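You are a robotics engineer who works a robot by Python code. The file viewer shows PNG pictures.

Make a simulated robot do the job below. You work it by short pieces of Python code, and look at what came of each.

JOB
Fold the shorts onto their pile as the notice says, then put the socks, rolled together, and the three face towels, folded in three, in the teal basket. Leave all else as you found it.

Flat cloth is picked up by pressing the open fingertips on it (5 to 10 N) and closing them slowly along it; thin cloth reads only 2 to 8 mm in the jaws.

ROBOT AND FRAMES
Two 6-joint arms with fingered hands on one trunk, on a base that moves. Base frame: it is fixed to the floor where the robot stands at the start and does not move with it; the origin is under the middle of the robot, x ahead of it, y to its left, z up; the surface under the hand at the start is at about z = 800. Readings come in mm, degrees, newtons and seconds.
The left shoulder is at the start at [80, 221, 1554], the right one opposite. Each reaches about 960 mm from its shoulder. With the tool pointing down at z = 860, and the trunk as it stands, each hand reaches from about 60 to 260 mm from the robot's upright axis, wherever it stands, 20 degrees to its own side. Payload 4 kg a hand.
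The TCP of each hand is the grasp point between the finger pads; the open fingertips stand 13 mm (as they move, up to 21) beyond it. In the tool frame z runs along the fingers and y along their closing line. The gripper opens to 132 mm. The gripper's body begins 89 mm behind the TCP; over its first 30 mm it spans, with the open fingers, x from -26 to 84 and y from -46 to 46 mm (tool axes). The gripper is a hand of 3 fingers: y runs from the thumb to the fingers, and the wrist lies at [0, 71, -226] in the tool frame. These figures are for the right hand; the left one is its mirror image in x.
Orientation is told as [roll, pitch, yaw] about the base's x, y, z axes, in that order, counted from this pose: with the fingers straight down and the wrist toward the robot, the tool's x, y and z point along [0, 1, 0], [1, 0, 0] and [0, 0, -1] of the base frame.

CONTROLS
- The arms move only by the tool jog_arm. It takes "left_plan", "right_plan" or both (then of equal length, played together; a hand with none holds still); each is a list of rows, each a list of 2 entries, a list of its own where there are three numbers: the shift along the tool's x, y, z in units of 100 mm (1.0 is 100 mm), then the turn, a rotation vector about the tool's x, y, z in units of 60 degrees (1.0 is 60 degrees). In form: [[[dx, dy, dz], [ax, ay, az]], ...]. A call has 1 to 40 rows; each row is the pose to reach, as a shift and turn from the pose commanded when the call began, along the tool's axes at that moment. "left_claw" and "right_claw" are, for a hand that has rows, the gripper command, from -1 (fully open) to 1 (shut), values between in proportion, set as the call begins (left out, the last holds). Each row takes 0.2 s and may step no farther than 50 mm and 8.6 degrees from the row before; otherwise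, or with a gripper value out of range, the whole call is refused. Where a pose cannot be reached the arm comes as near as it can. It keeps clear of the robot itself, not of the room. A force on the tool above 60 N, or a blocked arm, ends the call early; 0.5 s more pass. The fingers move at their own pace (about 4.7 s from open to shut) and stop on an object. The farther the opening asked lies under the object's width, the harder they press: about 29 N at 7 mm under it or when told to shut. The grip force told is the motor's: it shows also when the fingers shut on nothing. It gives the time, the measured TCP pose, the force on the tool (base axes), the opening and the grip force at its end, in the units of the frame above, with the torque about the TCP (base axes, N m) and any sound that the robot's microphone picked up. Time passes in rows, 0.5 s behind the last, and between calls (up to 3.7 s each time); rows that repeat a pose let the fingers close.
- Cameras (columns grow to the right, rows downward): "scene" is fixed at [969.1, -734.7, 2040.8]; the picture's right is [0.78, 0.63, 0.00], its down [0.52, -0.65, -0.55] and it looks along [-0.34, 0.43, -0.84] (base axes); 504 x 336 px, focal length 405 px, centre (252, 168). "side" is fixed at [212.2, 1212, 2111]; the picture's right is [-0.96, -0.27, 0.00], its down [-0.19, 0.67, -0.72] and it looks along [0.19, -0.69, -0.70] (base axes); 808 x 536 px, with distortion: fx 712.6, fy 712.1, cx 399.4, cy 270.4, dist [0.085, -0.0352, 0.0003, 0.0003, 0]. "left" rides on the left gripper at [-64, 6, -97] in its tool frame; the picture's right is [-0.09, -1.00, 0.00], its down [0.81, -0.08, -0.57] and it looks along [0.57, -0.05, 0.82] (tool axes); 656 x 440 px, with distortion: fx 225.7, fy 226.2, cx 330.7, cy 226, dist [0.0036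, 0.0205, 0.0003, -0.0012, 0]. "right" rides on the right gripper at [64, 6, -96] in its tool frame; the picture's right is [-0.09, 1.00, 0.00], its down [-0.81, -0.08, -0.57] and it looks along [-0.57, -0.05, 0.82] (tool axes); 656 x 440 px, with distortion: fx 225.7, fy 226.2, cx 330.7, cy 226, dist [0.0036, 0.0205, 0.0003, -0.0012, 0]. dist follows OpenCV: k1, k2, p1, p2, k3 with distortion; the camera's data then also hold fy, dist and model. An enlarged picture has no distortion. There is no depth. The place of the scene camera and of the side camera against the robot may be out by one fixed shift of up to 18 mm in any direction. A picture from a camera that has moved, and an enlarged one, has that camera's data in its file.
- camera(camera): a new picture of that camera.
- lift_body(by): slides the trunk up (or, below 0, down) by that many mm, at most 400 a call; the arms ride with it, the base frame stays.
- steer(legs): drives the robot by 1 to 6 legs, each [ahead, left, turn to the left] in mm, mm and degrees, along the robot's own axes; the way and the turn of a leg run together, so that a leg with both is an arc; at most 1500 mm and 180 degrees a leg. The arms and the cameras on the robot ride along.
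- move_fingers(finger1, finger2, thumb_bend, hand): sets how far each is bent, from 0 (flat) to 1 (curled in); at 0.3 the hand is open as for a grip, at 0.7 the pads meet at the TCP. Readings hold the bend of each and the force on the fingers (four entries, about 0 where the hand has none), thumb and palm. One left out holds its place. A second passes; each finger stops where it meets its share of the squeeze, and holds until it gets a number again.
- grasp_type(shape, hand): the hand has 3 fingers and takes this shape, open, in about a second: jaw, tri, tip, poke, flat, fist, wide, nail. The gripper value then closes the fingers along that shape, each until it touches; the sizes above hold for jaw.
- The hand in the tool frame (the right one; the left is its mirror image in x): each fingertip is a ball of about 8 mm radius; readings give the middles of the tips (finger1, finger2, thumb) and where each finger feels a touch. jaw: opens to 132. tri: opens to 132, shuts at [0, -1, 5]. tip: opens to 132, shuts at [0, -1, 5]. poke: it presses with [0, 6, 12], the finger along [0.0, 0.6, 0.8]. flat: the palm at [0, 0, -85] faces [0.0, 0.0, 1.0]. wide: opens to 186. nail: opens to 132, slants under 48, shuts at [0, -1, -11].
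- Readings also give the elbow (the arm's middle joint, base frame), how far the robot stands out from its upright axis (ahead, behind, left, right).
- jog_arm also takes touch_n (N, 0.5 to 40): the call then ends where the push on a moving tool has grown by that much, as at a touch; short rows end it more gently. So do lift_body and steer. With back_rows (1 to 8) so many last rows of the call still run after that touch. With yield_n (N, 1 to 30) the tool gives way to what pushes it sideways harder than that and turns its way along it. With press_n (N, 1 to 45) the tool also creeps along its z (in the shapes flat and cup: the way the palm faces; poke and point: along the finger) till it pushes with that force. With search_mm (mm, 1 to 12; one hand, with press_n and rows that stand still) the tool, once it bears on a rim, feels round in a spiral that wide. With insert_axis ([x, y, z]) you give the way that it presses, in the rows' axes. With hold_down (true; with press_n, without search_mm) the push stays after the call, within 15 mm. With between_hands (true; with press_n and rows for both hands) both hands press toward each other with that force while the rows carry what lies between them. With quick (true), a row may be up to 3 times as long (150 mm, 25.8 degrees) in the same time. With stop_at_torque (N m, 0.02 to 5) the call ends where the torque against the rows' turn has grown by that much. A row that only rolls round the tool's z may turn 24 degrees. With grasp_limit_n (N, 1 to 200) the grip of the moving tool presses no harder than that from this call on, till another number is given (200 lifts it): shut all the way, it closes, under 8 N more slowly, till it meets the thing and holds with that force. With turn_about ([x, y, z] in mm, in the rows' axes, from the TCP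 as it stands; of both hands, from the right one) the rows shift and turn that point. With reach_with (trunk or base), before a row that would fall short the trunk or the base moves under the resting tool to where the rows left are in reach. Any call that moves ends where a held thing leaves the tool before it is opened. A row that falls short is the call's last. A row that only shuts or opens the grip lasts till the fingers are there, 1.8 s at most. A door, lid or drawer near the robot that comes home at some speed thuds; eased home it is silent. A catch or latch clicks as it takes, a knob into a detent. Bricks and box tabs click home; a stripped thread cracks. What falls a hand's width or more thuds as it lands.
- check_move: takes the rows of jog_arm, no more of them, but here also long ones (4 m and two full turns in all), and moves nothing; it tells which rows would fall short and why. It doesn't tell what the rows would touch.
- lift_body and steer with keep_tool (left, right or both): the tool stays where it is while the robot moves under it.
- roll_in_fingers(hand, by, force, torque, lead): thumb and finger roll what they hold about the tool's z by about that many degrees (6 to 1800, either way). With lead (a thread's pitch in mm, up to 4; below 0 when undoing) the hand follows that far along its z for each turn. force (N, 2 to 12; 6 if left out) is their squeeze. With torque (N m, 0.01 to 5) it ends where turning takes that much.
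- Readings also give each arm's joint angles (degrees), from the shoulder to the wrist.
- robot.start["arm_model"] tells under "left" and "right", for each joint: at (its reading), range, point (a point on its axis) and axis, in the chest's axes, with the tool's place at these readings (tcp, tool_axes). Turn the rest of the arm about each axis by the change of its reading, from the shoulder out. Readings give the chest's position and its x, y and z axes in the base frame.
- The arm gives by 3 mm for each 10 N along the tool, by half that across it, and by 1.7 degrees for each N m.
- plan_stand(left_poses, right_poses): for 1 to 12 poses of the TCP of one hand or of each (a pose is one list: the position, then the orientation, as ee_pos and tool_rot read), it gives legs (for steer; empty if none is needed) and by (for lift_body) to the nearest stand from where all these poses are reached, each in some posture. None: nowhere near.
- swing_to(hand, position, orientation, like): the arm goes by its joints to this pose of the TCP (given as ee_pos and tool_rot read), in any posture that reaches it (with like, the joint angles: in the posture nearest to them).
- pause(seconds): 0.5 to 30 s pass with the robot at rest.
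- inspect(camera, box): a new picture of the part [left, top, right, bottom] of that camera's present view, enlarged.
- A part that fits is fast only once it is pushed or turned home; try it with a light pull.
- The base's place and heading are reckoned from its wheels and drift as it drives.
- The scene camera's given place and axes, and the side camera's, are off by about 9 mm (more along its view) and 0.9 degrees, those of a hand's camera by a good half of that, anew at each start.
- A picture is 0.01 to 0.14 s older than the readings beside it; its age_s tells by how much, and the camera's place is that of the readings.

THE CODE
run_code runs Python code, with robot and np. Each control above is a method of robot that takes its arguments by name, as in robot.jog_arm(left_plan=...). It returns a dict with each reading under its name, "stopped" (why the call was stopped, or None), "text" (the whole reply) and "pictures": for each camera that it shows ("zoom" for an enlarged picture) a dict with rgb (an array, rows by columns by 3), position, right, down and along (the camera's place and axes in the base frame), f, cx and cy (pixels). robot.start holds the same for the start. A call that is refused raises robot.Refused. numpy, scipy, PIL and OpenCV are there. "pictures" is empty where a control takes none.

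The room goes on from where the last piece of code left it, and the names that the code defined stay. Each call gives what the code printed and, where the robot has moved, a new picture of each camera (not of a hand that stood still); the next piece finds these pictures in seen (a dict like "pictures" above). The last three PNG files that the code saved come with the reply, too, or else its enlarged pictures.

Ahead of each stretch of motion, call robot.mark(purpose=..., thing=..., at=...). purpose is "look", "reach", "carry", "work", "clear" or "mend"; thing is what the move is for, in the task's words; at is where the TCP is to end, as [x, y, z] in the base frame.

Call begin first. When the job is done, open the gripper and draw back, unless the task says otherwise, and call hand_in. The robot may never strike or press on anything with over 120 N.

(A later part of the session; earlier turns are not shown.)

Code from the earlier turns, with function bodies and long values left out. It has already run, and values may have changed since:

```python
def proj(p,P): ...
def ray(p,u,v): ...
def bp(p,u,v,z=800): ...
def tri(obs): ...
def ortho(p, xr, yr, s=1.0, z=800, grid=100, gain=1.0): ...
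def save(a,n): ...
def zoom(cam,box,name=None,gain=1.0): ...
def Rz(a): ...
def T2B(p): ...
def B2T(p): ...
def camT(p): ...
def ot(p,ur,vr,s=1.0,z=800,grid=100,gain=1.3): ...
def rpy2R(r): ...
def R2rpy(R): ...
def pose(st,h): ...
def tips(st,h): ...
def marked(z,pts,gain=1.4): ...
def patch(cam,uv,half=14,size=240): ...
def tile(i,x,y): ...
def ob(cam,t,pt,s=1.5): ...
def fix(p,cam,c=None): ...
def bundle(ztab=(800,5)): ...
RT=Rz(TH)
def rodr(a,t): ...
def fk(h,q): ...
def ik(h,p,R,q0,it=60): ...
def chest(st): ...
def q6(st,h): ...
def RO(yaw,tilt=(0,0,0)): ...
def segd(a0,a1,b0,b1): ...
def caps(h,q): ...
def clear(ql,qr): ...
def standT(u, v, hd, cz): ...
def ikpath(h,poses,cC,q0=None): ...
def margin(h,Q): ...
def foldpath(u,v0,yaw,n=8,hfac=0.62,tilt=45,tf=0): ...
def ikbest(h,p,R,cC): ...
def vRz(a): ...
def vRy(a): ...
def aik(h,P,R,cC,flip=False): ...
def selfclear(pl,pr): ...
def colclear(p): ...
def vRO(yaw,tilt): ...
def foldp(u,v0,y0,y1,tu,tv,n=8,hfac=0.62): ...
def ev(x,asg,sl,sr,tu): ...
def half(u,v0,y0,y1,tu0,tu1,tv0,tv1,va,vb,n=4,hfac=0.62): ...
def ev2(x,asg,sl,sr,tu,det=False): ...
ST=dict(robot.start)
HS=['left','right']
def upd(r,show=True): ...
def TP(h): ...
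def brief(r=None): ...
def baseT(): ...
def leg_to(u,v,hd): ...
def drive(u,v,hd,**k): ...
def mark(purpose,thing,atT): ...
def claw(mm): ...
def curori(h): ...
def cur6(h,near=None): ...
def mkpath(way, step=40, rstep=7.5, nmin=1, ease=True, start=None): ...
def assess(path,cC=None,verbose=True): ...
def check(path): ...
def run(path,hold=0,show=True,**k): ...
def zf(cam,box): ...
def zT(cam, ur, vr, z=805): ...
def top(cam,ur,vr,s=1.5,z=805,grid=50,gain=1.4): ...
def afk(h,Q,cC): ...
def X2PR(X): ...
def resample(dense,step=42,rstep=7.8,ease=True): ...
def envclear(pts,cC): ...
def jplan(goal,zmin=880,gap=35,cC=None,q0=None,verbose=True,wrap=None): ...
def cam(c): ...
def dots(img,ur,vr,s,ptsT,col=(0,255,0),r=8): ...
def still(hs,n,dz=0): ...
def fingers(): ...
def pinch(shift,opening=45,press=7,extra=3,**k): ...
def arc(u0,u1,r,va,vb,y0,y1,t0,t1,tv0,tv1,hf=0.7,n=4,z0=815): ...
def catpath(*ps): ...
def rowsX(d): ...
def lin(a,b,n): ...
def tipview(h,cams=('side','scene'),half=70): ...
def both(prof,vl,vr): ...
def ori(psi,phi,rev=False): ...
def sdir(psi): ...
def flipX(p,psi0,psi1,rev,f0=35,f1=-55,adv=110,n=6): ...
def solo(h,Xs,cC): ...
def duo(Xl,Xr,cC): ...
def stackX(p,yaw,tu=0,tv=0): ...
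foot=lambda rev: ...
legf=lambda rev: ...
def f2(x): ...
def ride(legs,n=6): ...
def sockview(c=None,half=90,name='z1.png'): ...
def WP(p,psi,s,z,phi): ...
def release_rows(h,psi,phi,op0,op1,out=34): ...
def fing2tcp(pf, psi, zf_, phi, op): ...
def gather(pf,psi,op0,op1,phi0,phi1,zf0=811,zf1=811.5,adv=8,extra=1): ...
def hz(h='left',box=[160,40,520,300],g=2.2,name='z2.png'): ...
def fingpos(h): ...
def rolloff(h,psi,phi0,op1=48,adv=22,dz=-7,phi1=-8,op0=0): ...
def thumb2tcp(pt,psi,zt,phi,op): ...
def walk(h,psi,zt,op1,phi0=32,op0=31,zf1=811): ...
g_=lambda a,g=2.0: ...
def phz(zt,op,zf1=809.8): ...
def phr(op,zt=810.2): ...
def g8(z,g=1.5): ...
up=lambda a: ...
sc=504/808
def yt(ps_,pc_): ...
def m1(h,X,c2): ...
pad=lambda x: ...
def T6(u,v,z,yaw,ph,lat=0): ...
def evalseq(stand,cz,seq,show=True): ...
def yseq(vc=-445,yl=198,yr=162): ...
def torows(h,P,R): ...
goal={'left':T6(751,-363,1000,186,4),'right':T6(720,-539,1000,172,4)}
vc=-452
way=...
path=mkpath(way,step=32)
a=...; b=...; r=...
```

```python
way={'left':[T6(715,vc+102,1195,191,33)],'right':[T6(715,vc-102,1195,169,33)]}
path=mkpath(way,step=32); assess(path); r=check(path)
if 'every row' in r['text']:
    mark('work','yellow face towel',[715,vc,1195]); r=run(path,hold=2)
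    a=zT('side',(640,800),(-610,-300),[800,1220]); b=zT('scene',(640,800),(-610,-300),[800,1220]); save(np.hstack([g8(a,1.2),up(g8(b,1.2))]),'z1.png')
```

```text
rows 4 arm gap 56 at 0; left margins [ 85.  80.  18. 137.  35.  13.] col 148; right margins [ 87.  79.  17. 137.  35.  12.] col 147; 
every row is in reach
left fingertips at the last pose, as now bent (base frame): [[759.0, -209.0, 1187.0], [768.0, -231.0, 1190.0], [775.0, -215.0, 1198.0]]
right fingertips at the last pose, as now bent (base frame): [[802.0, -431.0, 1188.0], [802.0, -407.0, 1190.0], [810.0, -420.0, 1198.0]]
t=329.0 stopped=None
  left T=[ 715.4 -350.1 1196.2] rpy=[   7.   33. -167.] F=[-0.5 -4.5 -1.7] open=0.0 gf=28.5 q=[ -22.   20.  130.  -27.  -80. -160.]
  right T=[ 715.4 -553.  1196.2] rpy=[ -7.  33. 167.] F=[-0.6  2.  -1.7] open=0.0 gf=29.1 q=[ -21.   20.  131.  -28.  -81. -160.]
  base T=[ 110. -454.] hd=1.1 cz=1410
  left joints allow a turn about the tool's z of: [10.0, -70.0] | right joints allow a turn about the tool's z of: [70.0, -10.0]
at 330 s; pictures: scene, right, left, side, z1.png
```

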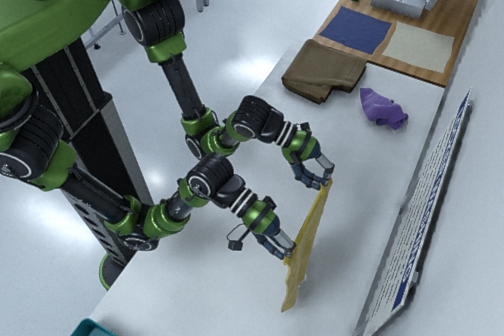

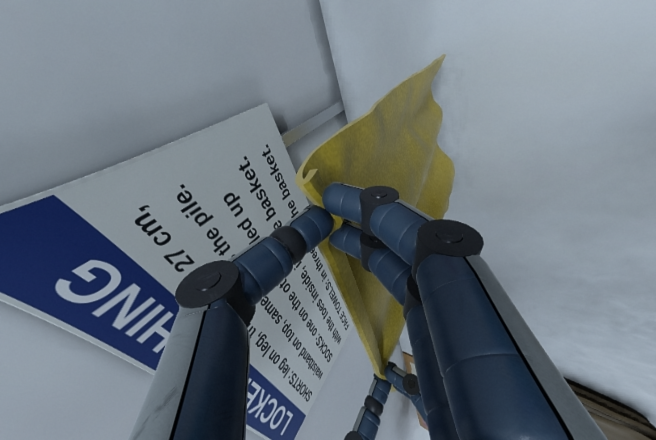

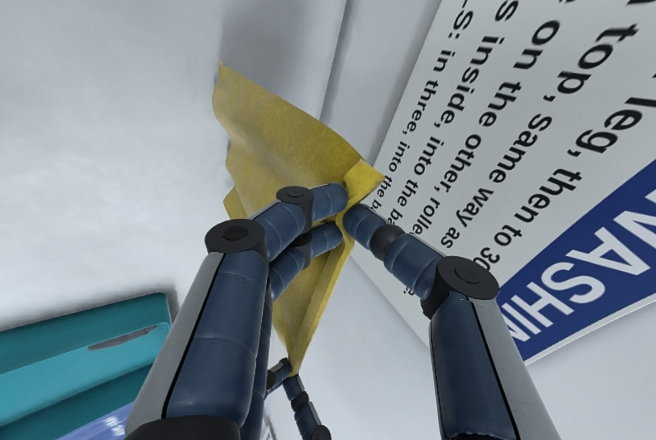

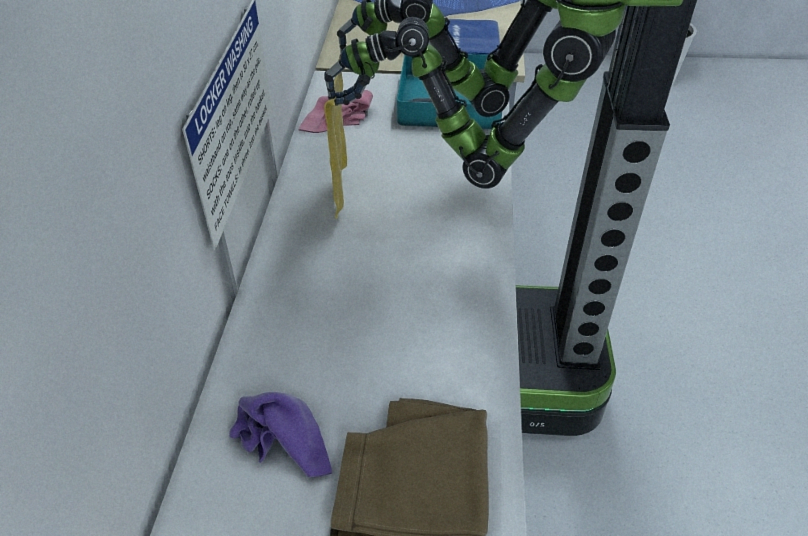

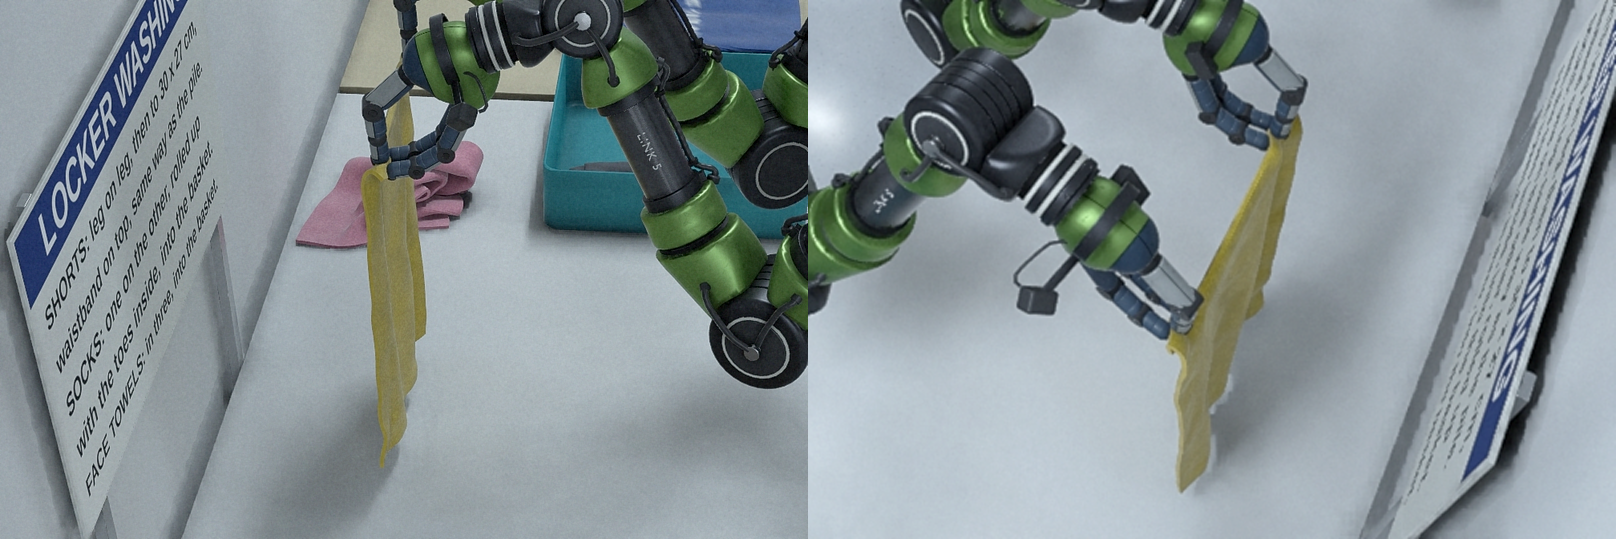

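```python
pl=cam('left'); pr_=cam('right')
for nm,o in {'LB':[(a,381,468),(pl,222,63)],'RB':[(b,(1181-808)*sc,492*sc),(pr_,444,55)],'LT':[(pl,384,177),(b,(1301-808)*sc,122*sc)]}.items():
    X,e=tri(o); print(nm,B2T(X).round(0),np.round(e,1))
```

```text
LB [ 742. -333.  824.] [0.8 0.8]
RB [ 754. -571.  798.] [6.5 6.5]
LT [ 732. -326. 1194.] [1.3 1.3]
at 334 s; pictures: none, as the robot has not moved
```

```python
def both(u,z,ph,half,dy=10,vc_=None,du=0,lat=0):
    v=vc if vc_ is None else vc_
    return T6(u+du,v+half,z,180+dy,ph,-lat),T6(u-du,v-half,z,180-dy,ph,lat)
def way2(lst,**k):
    L=[both(*x,**k) for x in lst]; return {'left':[l[0] for l in L],'right':[l[1] for l in L]}
way=way2([(672,1170,33,100.5),(590,1092,30,100.5),(490,1000,22,100.5),(400,918,10,100.5)])
path=mkpath(way,step=24); D=assess(path); print(D['left'][1].min(1).round(0)); r=check(path)
p2=mkpath(way2([(435,908,-8,100.5),(480,870,-30,100.5),(501,830,-42,100.5)]),step=18,start={h:np.array(way[h][-1]) for h in HS}); assess(p2)
evalseq(baseT(),1410,[('scoop',*both(425,818,33,85,8)),('top',*both(535,915,-10,85,8)),('flip',*both(662,835,-40,85,8)),('flip',*both(662,835,-30,85,8))])
if 'every row' in r['text']:
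    mark('work','yellow face towel',[400,vc,918]); r=run(path)
    a=top('scene',(330,760),(-640,-280),2,805,50,1.1); b=top('side',(330,760),(-640,-280),2,805,50,1.1); save(np.hstack([a,b]),'z1.png')
```

```text
rows 18 arm gap 56 at 5; left margins [ 56.  34.   5. 120.  36.  13.] col 88; right margins [ 56.  33.   4. 119.  35.  13.] col 86; 
[13. 13. 12. 10.  8.  7.  6.  5.  5.  5.  5.  5.  5.  6.  7.  8.  8.  9.]
every row is in reach
left fingertips at the last pose, as now bent (base frame): [[447.0, -265.0, 911.0], [455.0, -288.0, 912.0], [464.0, -272.0, 916.0]]
right fingertips at the last pose, as now bent (base frame): [[488.0, -487.0, 912.0], [488.0, -463.0, 911.0], [500.0, -475.0, 916.0]]
rows 9 arm gap 56 at 8; left margins [ 63.  38.  10. 129.  14.  16.] col 85; right margins [ 63.  37.   9. 129.  14.  16.] col 82; 
scoop    L  33(J2) R  33(J2) gap  30 col 100 env   0 [-69. -33. 111. -76. -71. -79.] [-70. -33. 111. -76. -74. -78.]
top      L  20(J6) R  21(J6) gap  30 col 103 env  97 [ -26.   -2.  117.  -17.  -90. -152.] [ -24.   -3.  119.  -17.  -90. -151.]
flip     L  13(J6) R  13(J6) gap  30 col 213 env  17 [ -15.   36.   47.   -5.  -85. -159.] [ -14.   34.   51.   -5.  -86. -159.]
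flip     L  14(J6) R  14(J6) gap  30 col 188 env  17 [ -16.   27.   64.   -8.  -83. -158.] [ -15.   26.   66.   -8.  -84. -158.]
t=339.0 stopped=None
  left T=[ 398.8 -350.2  918.5] rpy=[   2.   10. -170.] F=[-0.2 -3.1 -0.9] open=0.0 gf=29.4 q=[ -52.  -33.  138.  -42.  -78. -120.]
  right T=[ 398.5 -553.2  918.2] rpy=[ -2.  10. 170.] F=[-0.7  2.7 -0.4] open=0.0 gf=29.0 q=[ -52.  -34.  139.  -43.  -79. -118.]
  base T=[ 110. -454.] hd=1.1 cz=1410
  left joints allow a turn about the tool's z of: [40.0, -50.0] | right joints allow a turn about the tool's z of: [50.0, -40.0]
at 339 s; pictures: scene, right, left, side, z1.png
```

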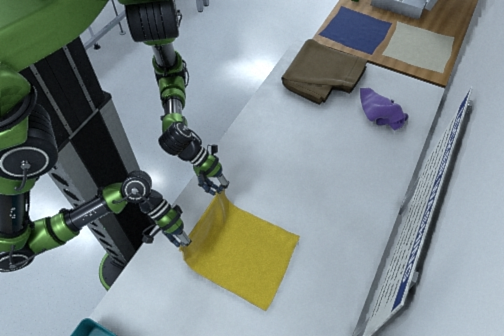

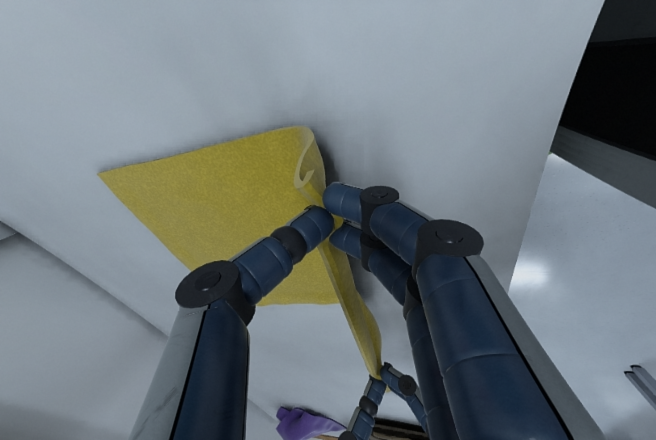

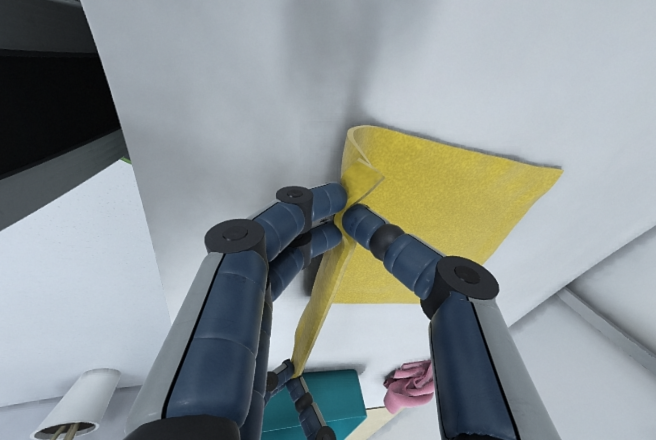

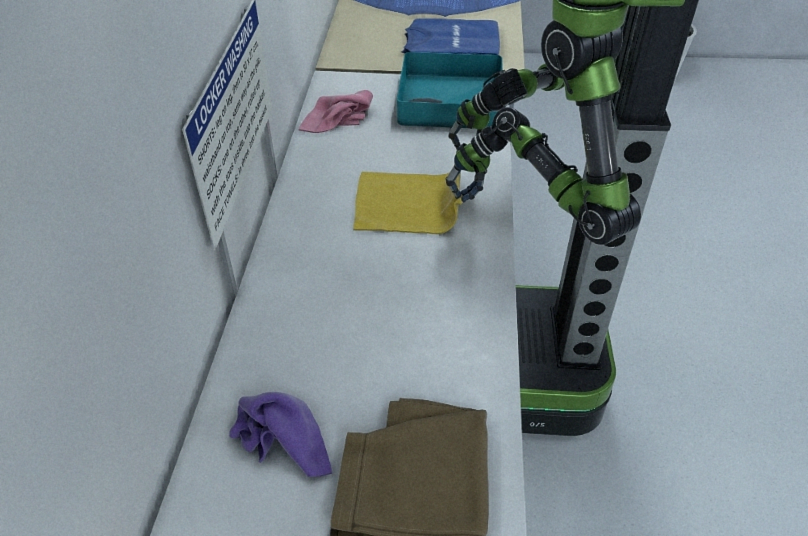

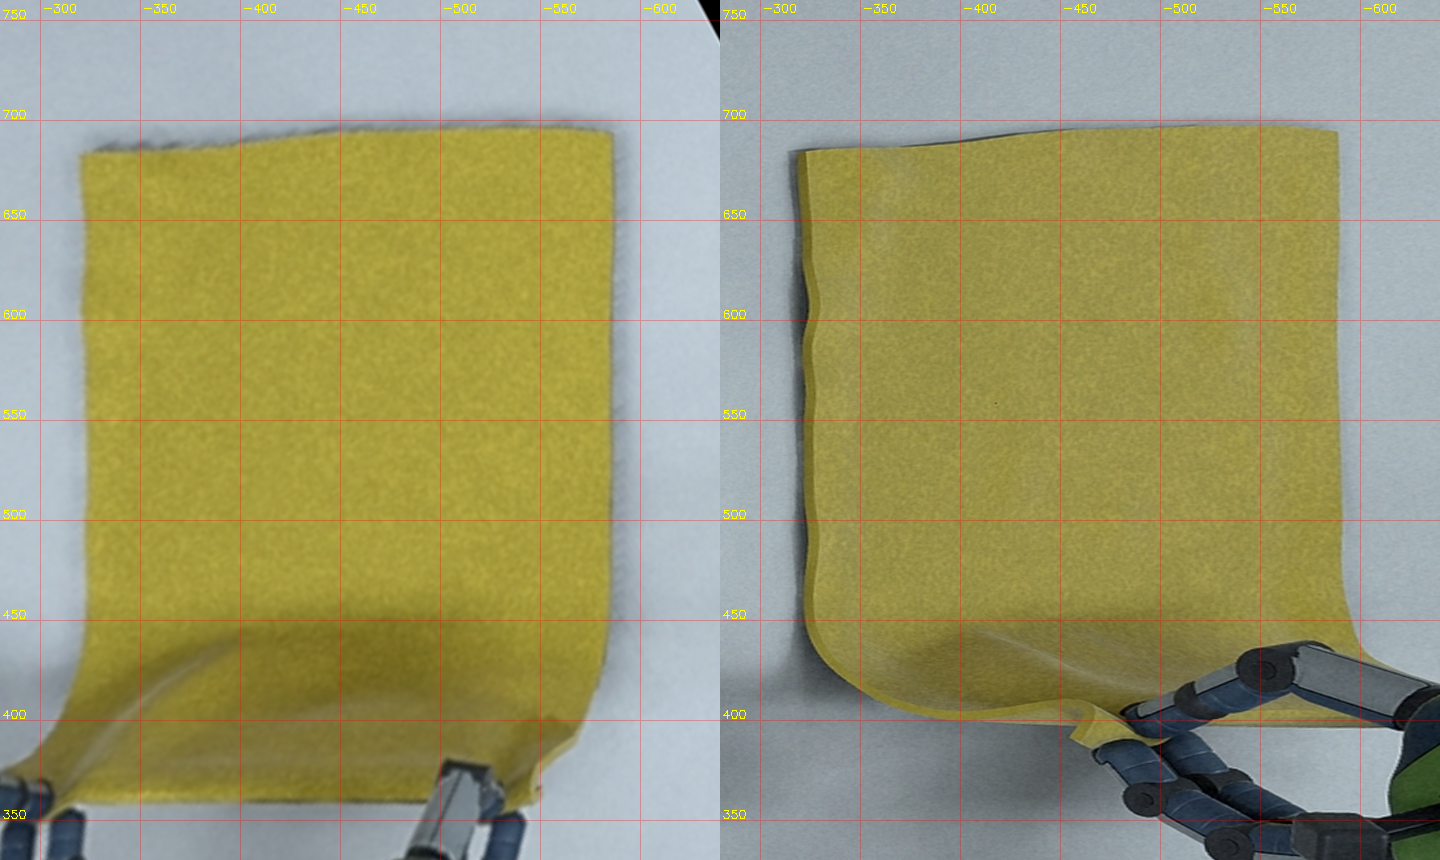

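```python
path=mkpath(way2([(436,909,-8,100.5),(483,872,-30,100.5),(507,830,-42,100.5)]),step=18); assess(path)
mark('work','yellow face towel',[507,vc,830]); r=run(path); fingers()
def handpose(h,pf,zf_,phi,op,dy=10,s=0):
    # pose with the two fingertips' mid point at (pf,zf_), tilt phi about v, yaw 180 +- dy
    sg=1 if h=='left' else -1; X=np.array(T6(0,0,0,180+sg*dy,phi),float); R=RT.T@X2PR(X)[1][0]
    X[:3]=np.array([pf[0]+s,pf[1],zf_])-R@[0,op/2+8,5]; return X
def thumbpose(h,pt,zt,phi,op,dy=10):
    sg=1 if h=='left' else -1; X=np.array(T6(0,0,0,180+sg*dy,phi),float); R=RT.T@X2PR(X)[1][0]
    X[:3]=np.array([pt[0],pt[1],zt])-R@[0,-op/2-8.5,4]; return X
F0={h:fingpos(h) for h in HS}; print(F0)
seq=[(0,0,-37,5.5),(1,0,-31,11),(2,0,-25,16.5),(3,0,-19,22),(4,0,-13,27.5),(5,0,-7,30),(5,0,-2,30)]
path=rowsX({h:np.array([handpose(h,F0[h],F0[h][2]+dz,ph,op,10,s) for s,dz,ph,op in seq]) for h in HS}); assess(path)
r=run(path,left_claw=claw(30),right_claw=claw(30)); fingers()
a=hz('left',[180,60,500,320],1.3); b=hz('right',[160,60,480,320],1.3); save(np.hstack([g8(a,1.3),g8(b,1.3)]),'z2.png')
a=zT('side',(400,600),(-600,-300),[800,850]); save(g8(a,1.1),'z1.png')
```

```text
rows 9 arm gap 56 at 5; left margins [ 63.  38.  10. 130.  14.  16.] col 85; right margins [ 64.  37.  10. 129.  14.  16.] col 83; 
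t=341.4 stopped=None
  left T=[ 506.7 -351.5  828.9] rpy=[  -9.  -41. -166.] F=[ 0.3 -1.8  2.3] open=0.0 gf=28.6 q=[ -18.    9.   87.   -5. -100. -155.]
  right T=[ 506.6 -553.   829.2] rpy=[  9. -42. 166.] F=[0.3 3.8 2.7] open=0.0 gf=28.8 q=[ -17.    8.   88.   -5. -101. -156.]
  base T=[ 110. -454.] hd=1.1 cz=1410
  left joints allow a turn about the tool's z of: [20.0, -40.0] | right joints allow a turn about the tool's z of: [40.0, -20.0]
left tips [[496.0, -341.0, 831.0], [500.0, -365.0, 828.0], [510.0, -350.0, 822.0]] ff [0.0, 0.0, 0.1, 0.0, 0.0, 0.1]
right tips [[500.0, -564.0, 829.0], [502.0, -540.0, 825.0], [511.0, -554.0, 821.0]] ff [0.1, 0.0, 0.1, 0.0, 0.0, 0.0]
{'left': array([ 497.7, -353.1,  829.1]), 'right': array([ 500.6, -552.3,  827.2])}
rows 7 arm gap 58 at 0; left margins [ 81.  55.  35. 141.  18.  17.] col 84; right margins [ 83.  54.  35. 142.  19.  17.] col 82; 
t=343.4 stopped=None
  left T=[ 525.6 -348.7  833.2] rpy=[  -0.   -2. -170.] F=[-0.5 -0.4  0.2] open=31.7 gf=0.1 q=[ -26.  -11.  112.  -22.  -70. -143.]
  right T=[ 529.7 -556.3  831.1] rpy=[  0.  -2. 170.] F=[0.1 0.6 0.5] open=29.1 gf=0.1 q=[ -24.  -12.  112.  -23.  -69. -143.]
  base T=[ 110. -454.] hd=1.1 cz=1410
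  left joints allow a turn about the tool's z of: [20.0, -70.0] | right joints allow a turn about the tool's z of: [70.0, -20.0]
left tips [[501.0, -341.0, 828.0], [505.0, -364.0, 829.0], [549.0, -345.0, 828.0]] ff [0.0, 0.0, 0.1, 0.0, 0.1, 0.0]
right tips [[505.0, -564.0, 827.0], [509.0, -540.0, 826.0], [553.0, -560.0, 826.0]] ff [0.0, 0.0, 0.0, 0.0, 0.1, 0.1]
at 343 s; pictures: scene, right, left, side, z2.png, z1.png
```

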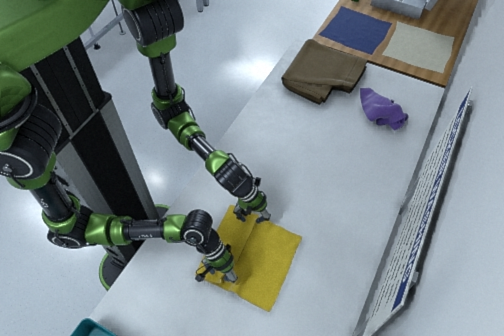

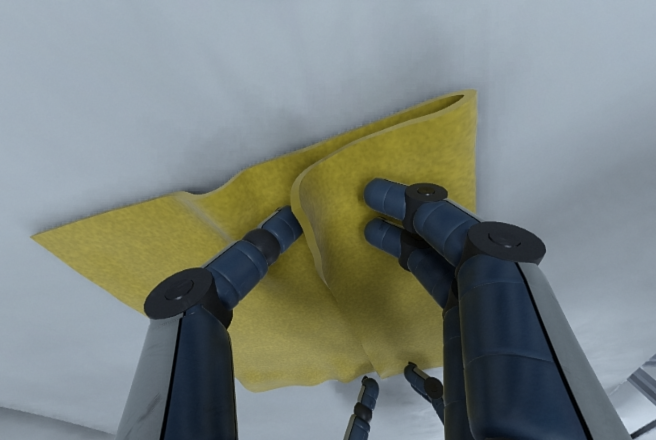

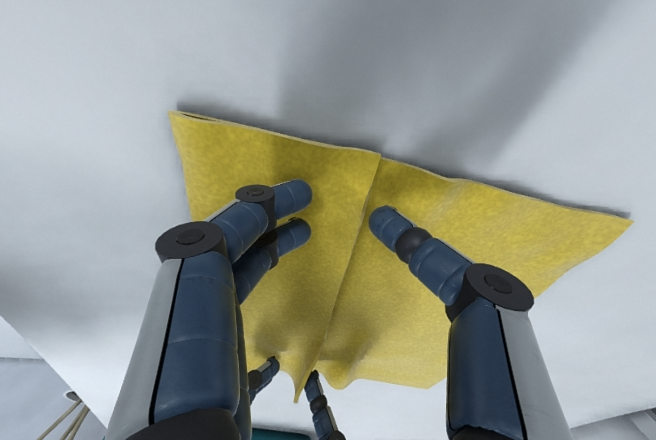

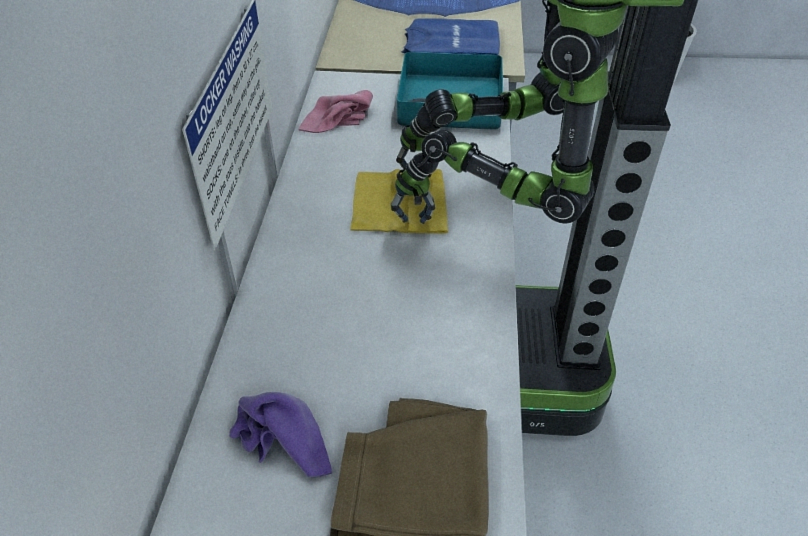

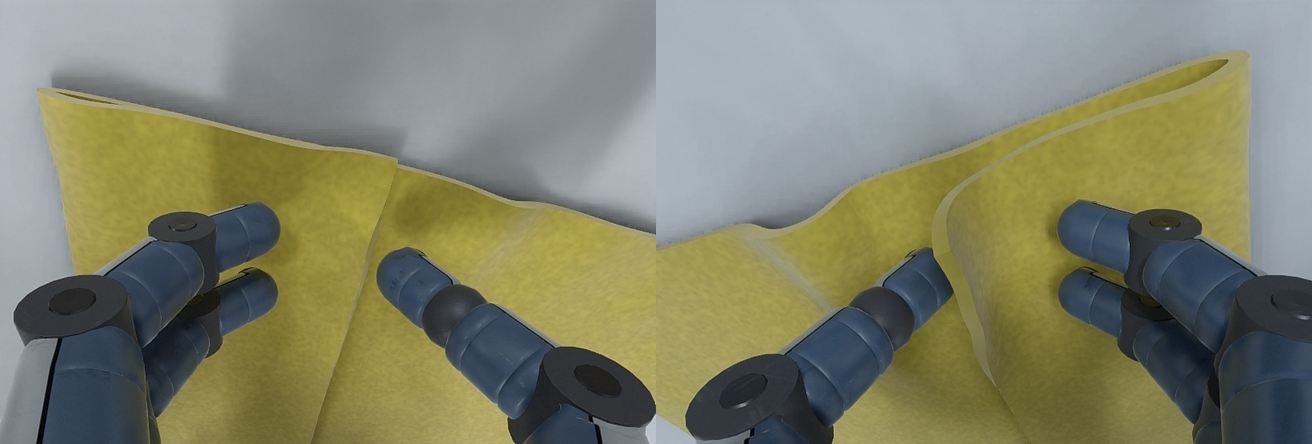

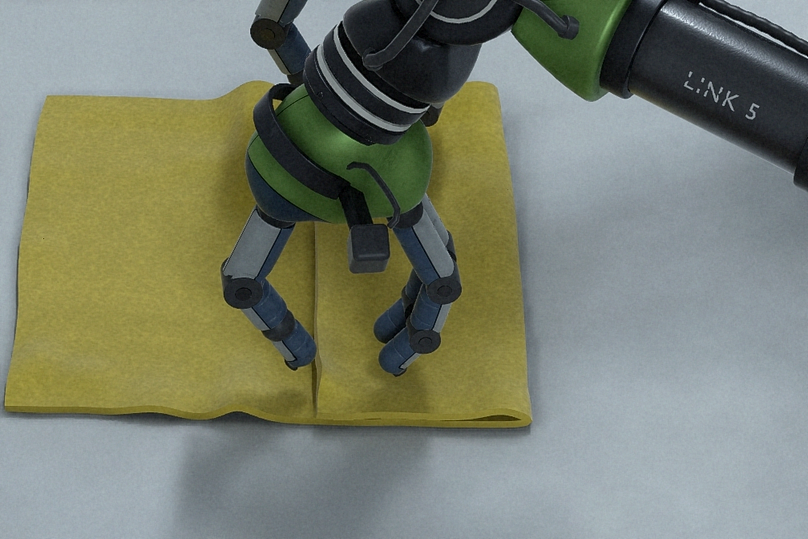

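```python
a=top('scene',(380,740),(-620,-290),2.3,809,50,1.1); b=top('side',(380,740),(-620,-290),2.3,809,50,1.1); save(np.hstack([a,b]),'z1.png')
```

```text
at 343 s; pictures: z1.png
```

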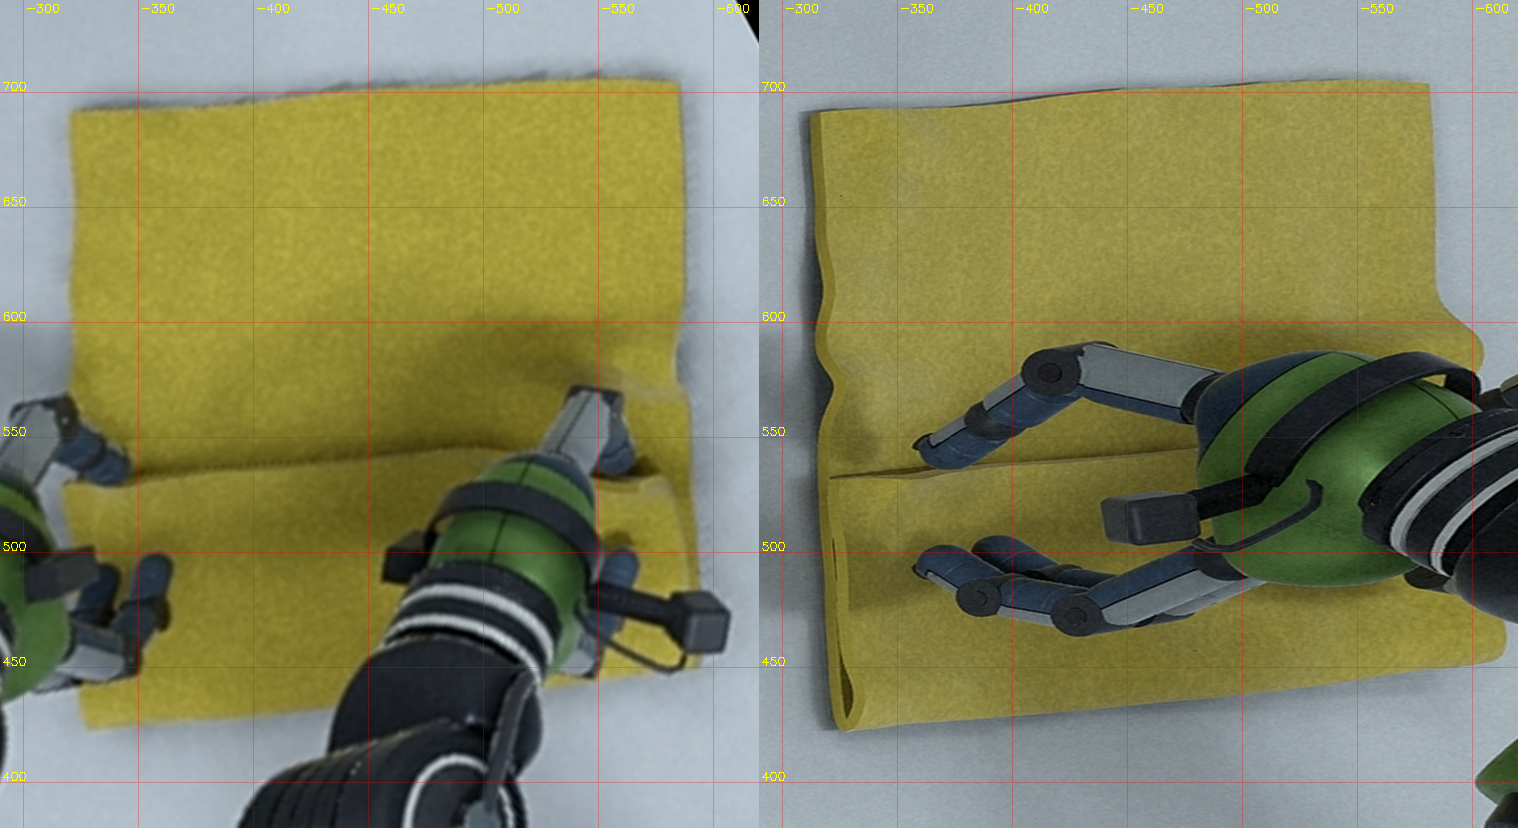

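```python
c={h:cur6(h,180) for h in HS}
gl=T6(436,-364,828,190,9); gr=T6(455,-543,828,173,9)
way={}
for h,g in (('left',gl),('right',gr)):
    w1=c[h].copy(); w1[0]+=13; w1[2]+=16
    w2=c[h].copy(); w2[0]+=2; w2[2]+=40; w2[1]=(w2[1]+g[1])/2
    w3=np.array(g); w3[2]=858; w3[0]+=10
    way[h]=[w1,w2,w3,g]
path=mkpath(way,step=20); assess(path); r=check(path)
if 'every row' in r['text']:
    mark('reach','yellow face towel',[445,vc,820]); r=run(path,left_claw=claw(40),right_claw=claw(40)); fingers()
    a=top('scene',(380,740),(-620,-290),2.3,809,50,1.1); b=top('side',(380,740),(-620,-290),2.3,809,50,1.1); save(np.hstack([a,b]),'z1.png')
```

```text
rows 10 arm gap 39 at 9; left margins [ 62.  39.  23. 122.  39.  26.] col 85; right margins [ 68.  40.  23. 125.  40.  27.] col 82; 
every row is in reach
left fingertips at the last pose, as now bent (base frame): [[469.0, -278.0, 819.0], [477.0, -301.0, 819.0], [516.0, -274.0, 827.0]]
right fingertips at the last pose, as now bent (base frame): [[522.0, -468.0, 819.0], [520.0, -444.0, 820.0], [567.0, -454.0, 828.0]]
t=346.8 stopped=None
  left T=[ 436.4 -364.5  828.1] rpy=[   1.    9. -170.] F=[ 0.1 -0.7 -0.6] open=40.8 gf=0.0 q=[ -46.  -27.  120.  -42.  -66. -116.]
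  right T=[ 454.8 -543.6  827.9] rpy=[ -1.   9. 173.] F=[0.  0.2 0. ] open=38.7 gf=0.1 q=[ -40.  -27.  120.  -38.  -62. -123.]
  base T=[ 110. -454.] hd=1.1 cz=1410
  left joints allow a turn about the tool's z of: [30.0, -70.0] | right joints allow a turn about the tool's z of: [80.0, -30.0]
left tips [[408.0, -357.0, 818.0], [412.0, -382.0, 820.0], [465.0, -359.0, 829.0]] ff [0.0, 0.0, 0.0, 0.0, 0.2, 0.0]
right tips [[427.0, -552.0, 818.0], [429.0, -528.0, 819.0], [484.0, -547.0, 827.0]] ff [0.0, 0.0, 0.1, 0.0, 0.1, 0.1]
at 347 s; pictures: scene, right, left, side, z1.png
```

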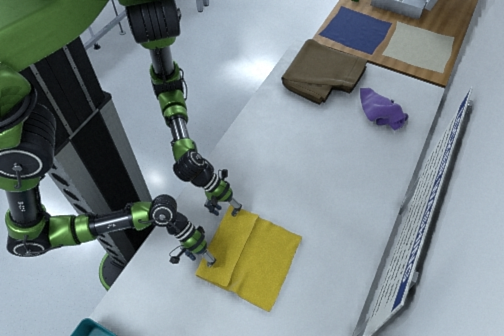

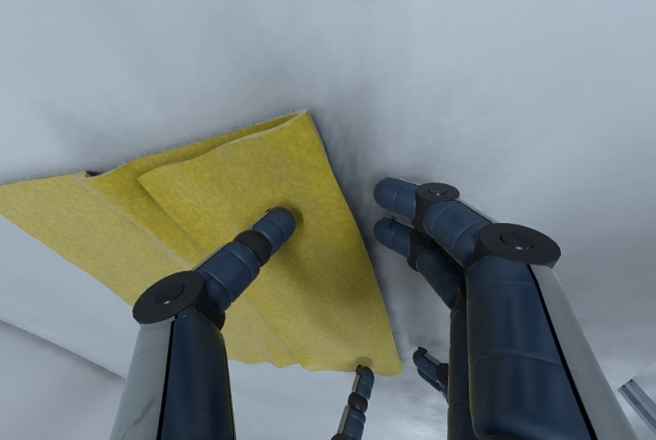

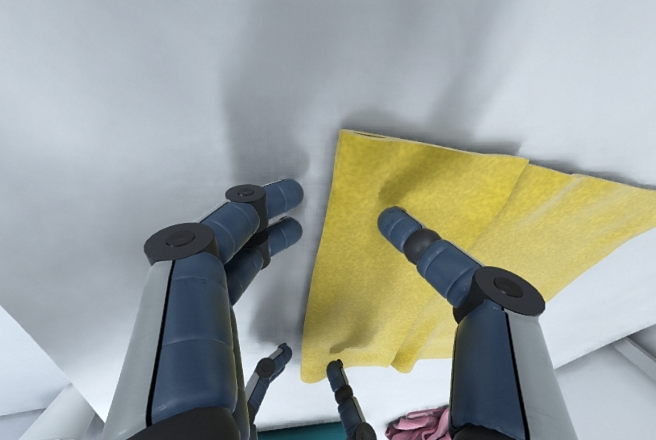

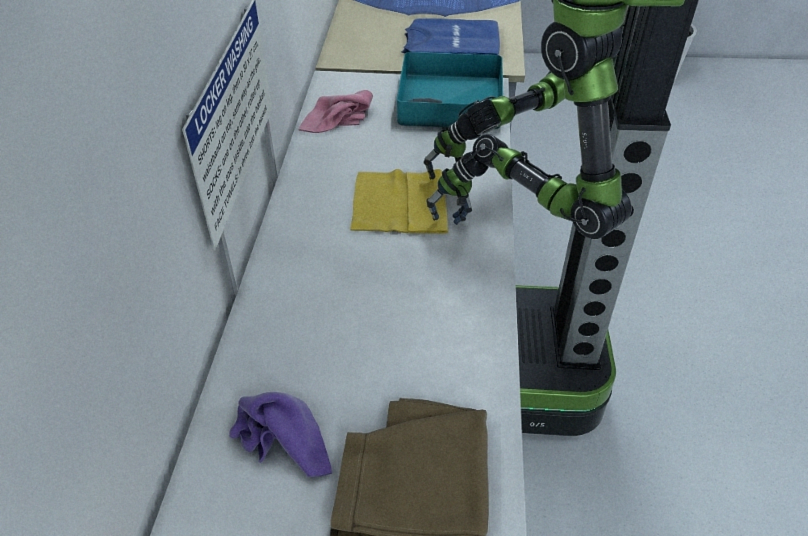

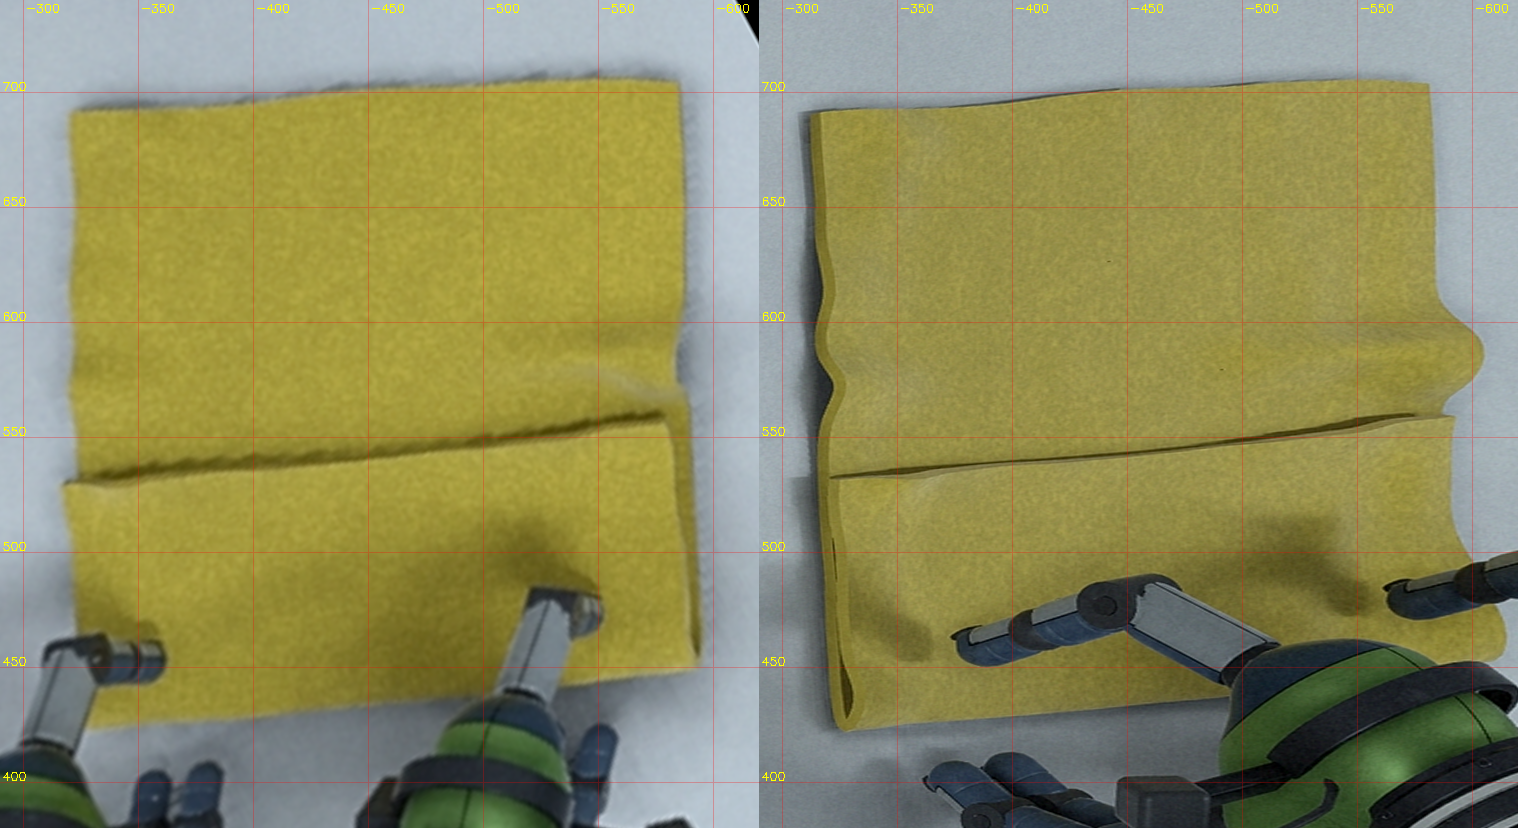

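```python
PT={'left':(465,-359.5),'right':(484,-547)}; DY={'left':10,'right':7}
def scoop_rows(PT,zt,ops,zf1=809.8,phmax=26):
    return {h:np.array([thumbpose(h,PT[h],zt,min(phmax,phz(zt,o,zf1)),o,DY[h]) for o in ops]) for h in HS}
X=scoop_rows(PT,816,[40]); path=mkpath({h:[X[h][0]] for h in HS},step=6); mark('reach','yellow face towel',[460,vc,817]); r=run(path,show=False); fingers(); print(ST['left_force'],ST['right_force'])
path=rowsX(scoop_rows(PT,816.3,[34.5,29,23.5,18,12.5,7,3,1])); assess(path)
r=run(path,hold=2,left_claw=1,right_claw=1); fingers()
a=hz('left',[220,80,460,300],1.3); b=hz('right',[200,80,440,300],1.3); save(np.hstack([g8(a,1.3),g8(b,1.3)]),'z2.png')
```

```text
left tips [[408.0, -357.0, 808.0], [412.0, -382.0, 810.0], [465.0, -359.0, 817.0]] ff [1.9, 0.0, 0.0, 0.0, 0.0, 0.0]
right tips [[428.0, -552.0, 809.0], [430.0, -528.0, 810.0], [484.0, -547.0, 816.0]] ff [0.8, 0.0, 0.1, 0.1, 0.1, 0.0]
[-0.7, -0.3, 2.1] [-0.3, 0.0, 1.1]
rows 8 arm gap 40 at 0; left margins [ 58.  37.  29. 105.  51.  53.] col 100; right margins [ 64.  37.  30. 107.  55.  47.] col 93; 
t=350.4 stopped=None
  left T=[ 454.8 -362.1  817.6] rpy=[   4.   22. -169.] F=[-0.5 -2.6  1.1] open=0.0 gf=28.9 q=[-51. -29. 115. -59. -59. -98.]
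  right T=[ 473.7 -544.8  816.7] rpy=[ -3.  22. 172.] F=[-0.9  2.3 -0.1] open=0.0 gf=29.4 q=[ -45.  -29.  115.  -58.  -54. -104.]
  base T=[ 110. -454.] hd=1.1 cz=1410
  left joints allow a turn about the tool's z of: [30.0, -90.0] | right joints allow a turn about the tool's z of: [100.0, -30.0]
left tips [[449.0, -351.0, 809.0], [454.0, -375.0, 810.0], [467.0, -360.0, 816.0]] ff [0.0, 0.1, 0.1, 0.0, 0.0, 0.0]
right tips [[469.0, -556.0, 809.0], [468.0, -532.0, 809.0], [484.0, -546.0, 817.0]] ff [0.1, 0.0, 0.1, 0.0, 0.0, 0.0]
at 351 s; pictures: scene, right, left, side, z2.png
```

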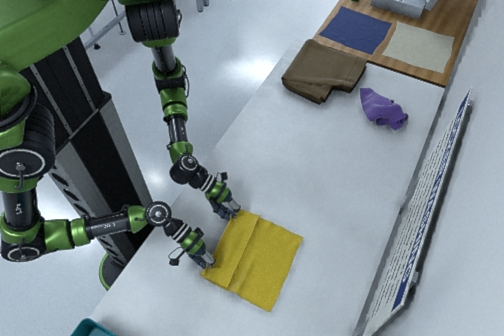

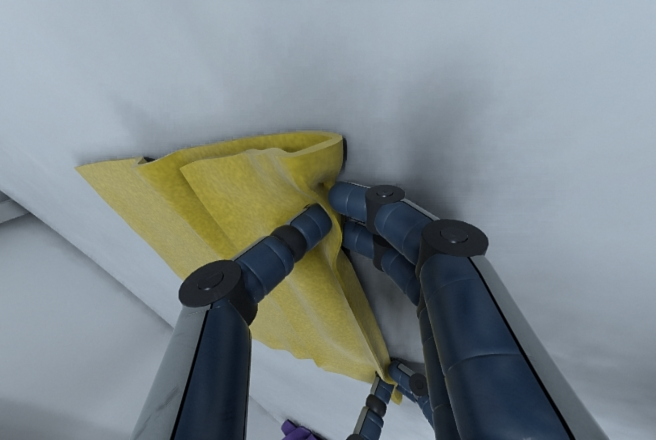

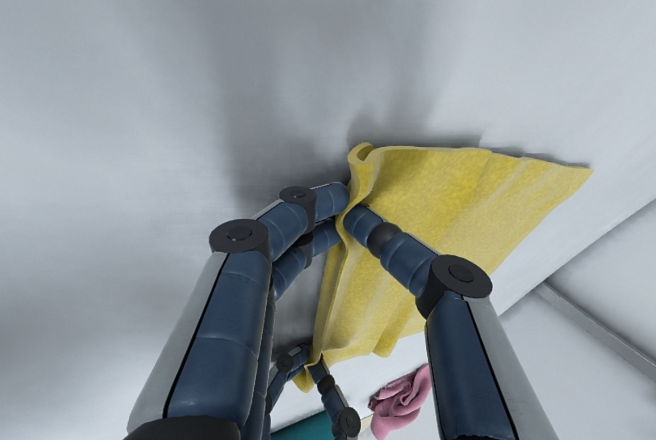

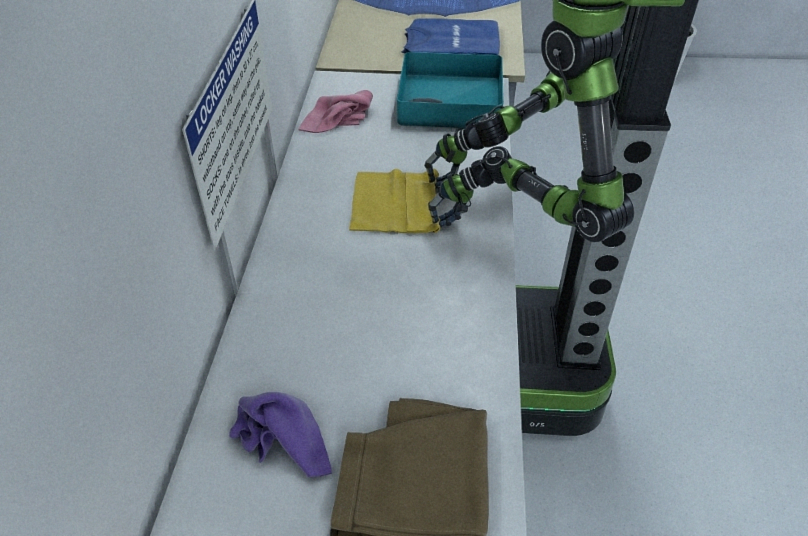

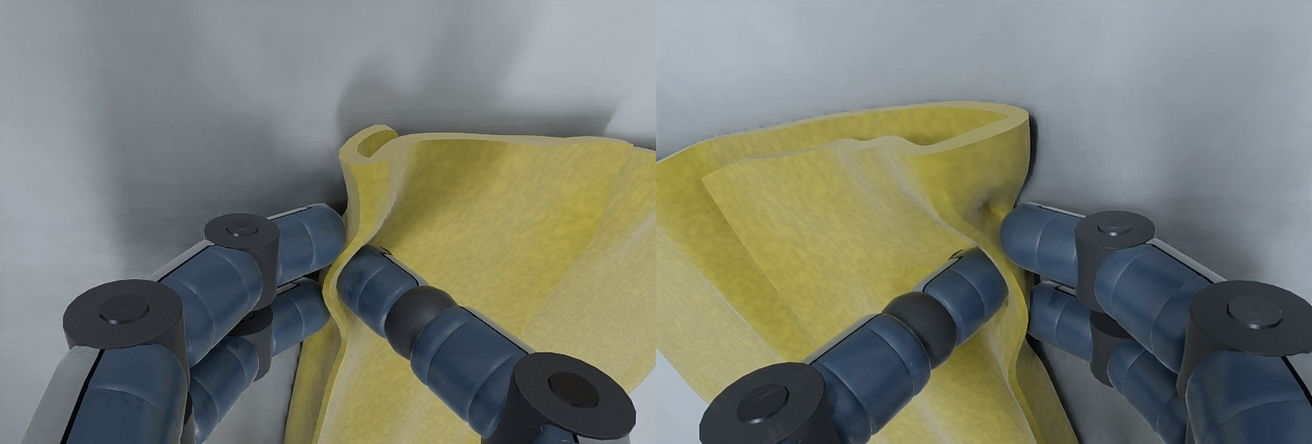

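```python
vc=-453.5
path=mkpath(way2([(458,858,18,90.5,9,None,-7),(478,900,8,90.5,9,None,-5),(535,917,-10,90.5,9,None,-5)]),step=20); assess(path)
mark('work','yellow face towel',[535,vc,917]); r=run(path)
a=top('scene',(440,740),(-620,-290),2.3,805,50,1.1); b=top('side',(440,740),(-620,-290),2.3,805,50,1.1); save(np.hstack([a,b]),'z1.png')
a=zT('side',(440,720),(-600,-300),[800,930]); save(g8(a,1.1),'z2.png')
```

```text
rows 8 arm gap 39 at 5; left margins [ 57.  37.  19. 107.  24.  21.] col 85; right margins [ 62.  37.  19. 108.  25.  20.] col 83; 
t=353.0 stopped=None
  left T=[ 531.  -362.8  915.7] rpy=[  -2.  -10. -171.] F=[-0.  -1.8 -0.1] open=0.0 gf=28.8 q=[ -25.   -2.  118.  -17.  -91. -152.]
  right T=[ 540.4 -544.8  916.2] rpy=[  2. -10. 171.] F=[1.  2.7 0.7] open=0.0 gf=29.3 q=[ -23.   -2.  119.  -17.  -91. -152.]
  base T=[ 110. -454.] hd=1.1 cz=1410
  left joints allow a turn about the tool's z of: [20.0, -50.0] | right joints allow a turn about the tool's z of: [50.0, -20.0]
at 355 s; pictures: scene, right, left, side, z1.png, z2.png
```

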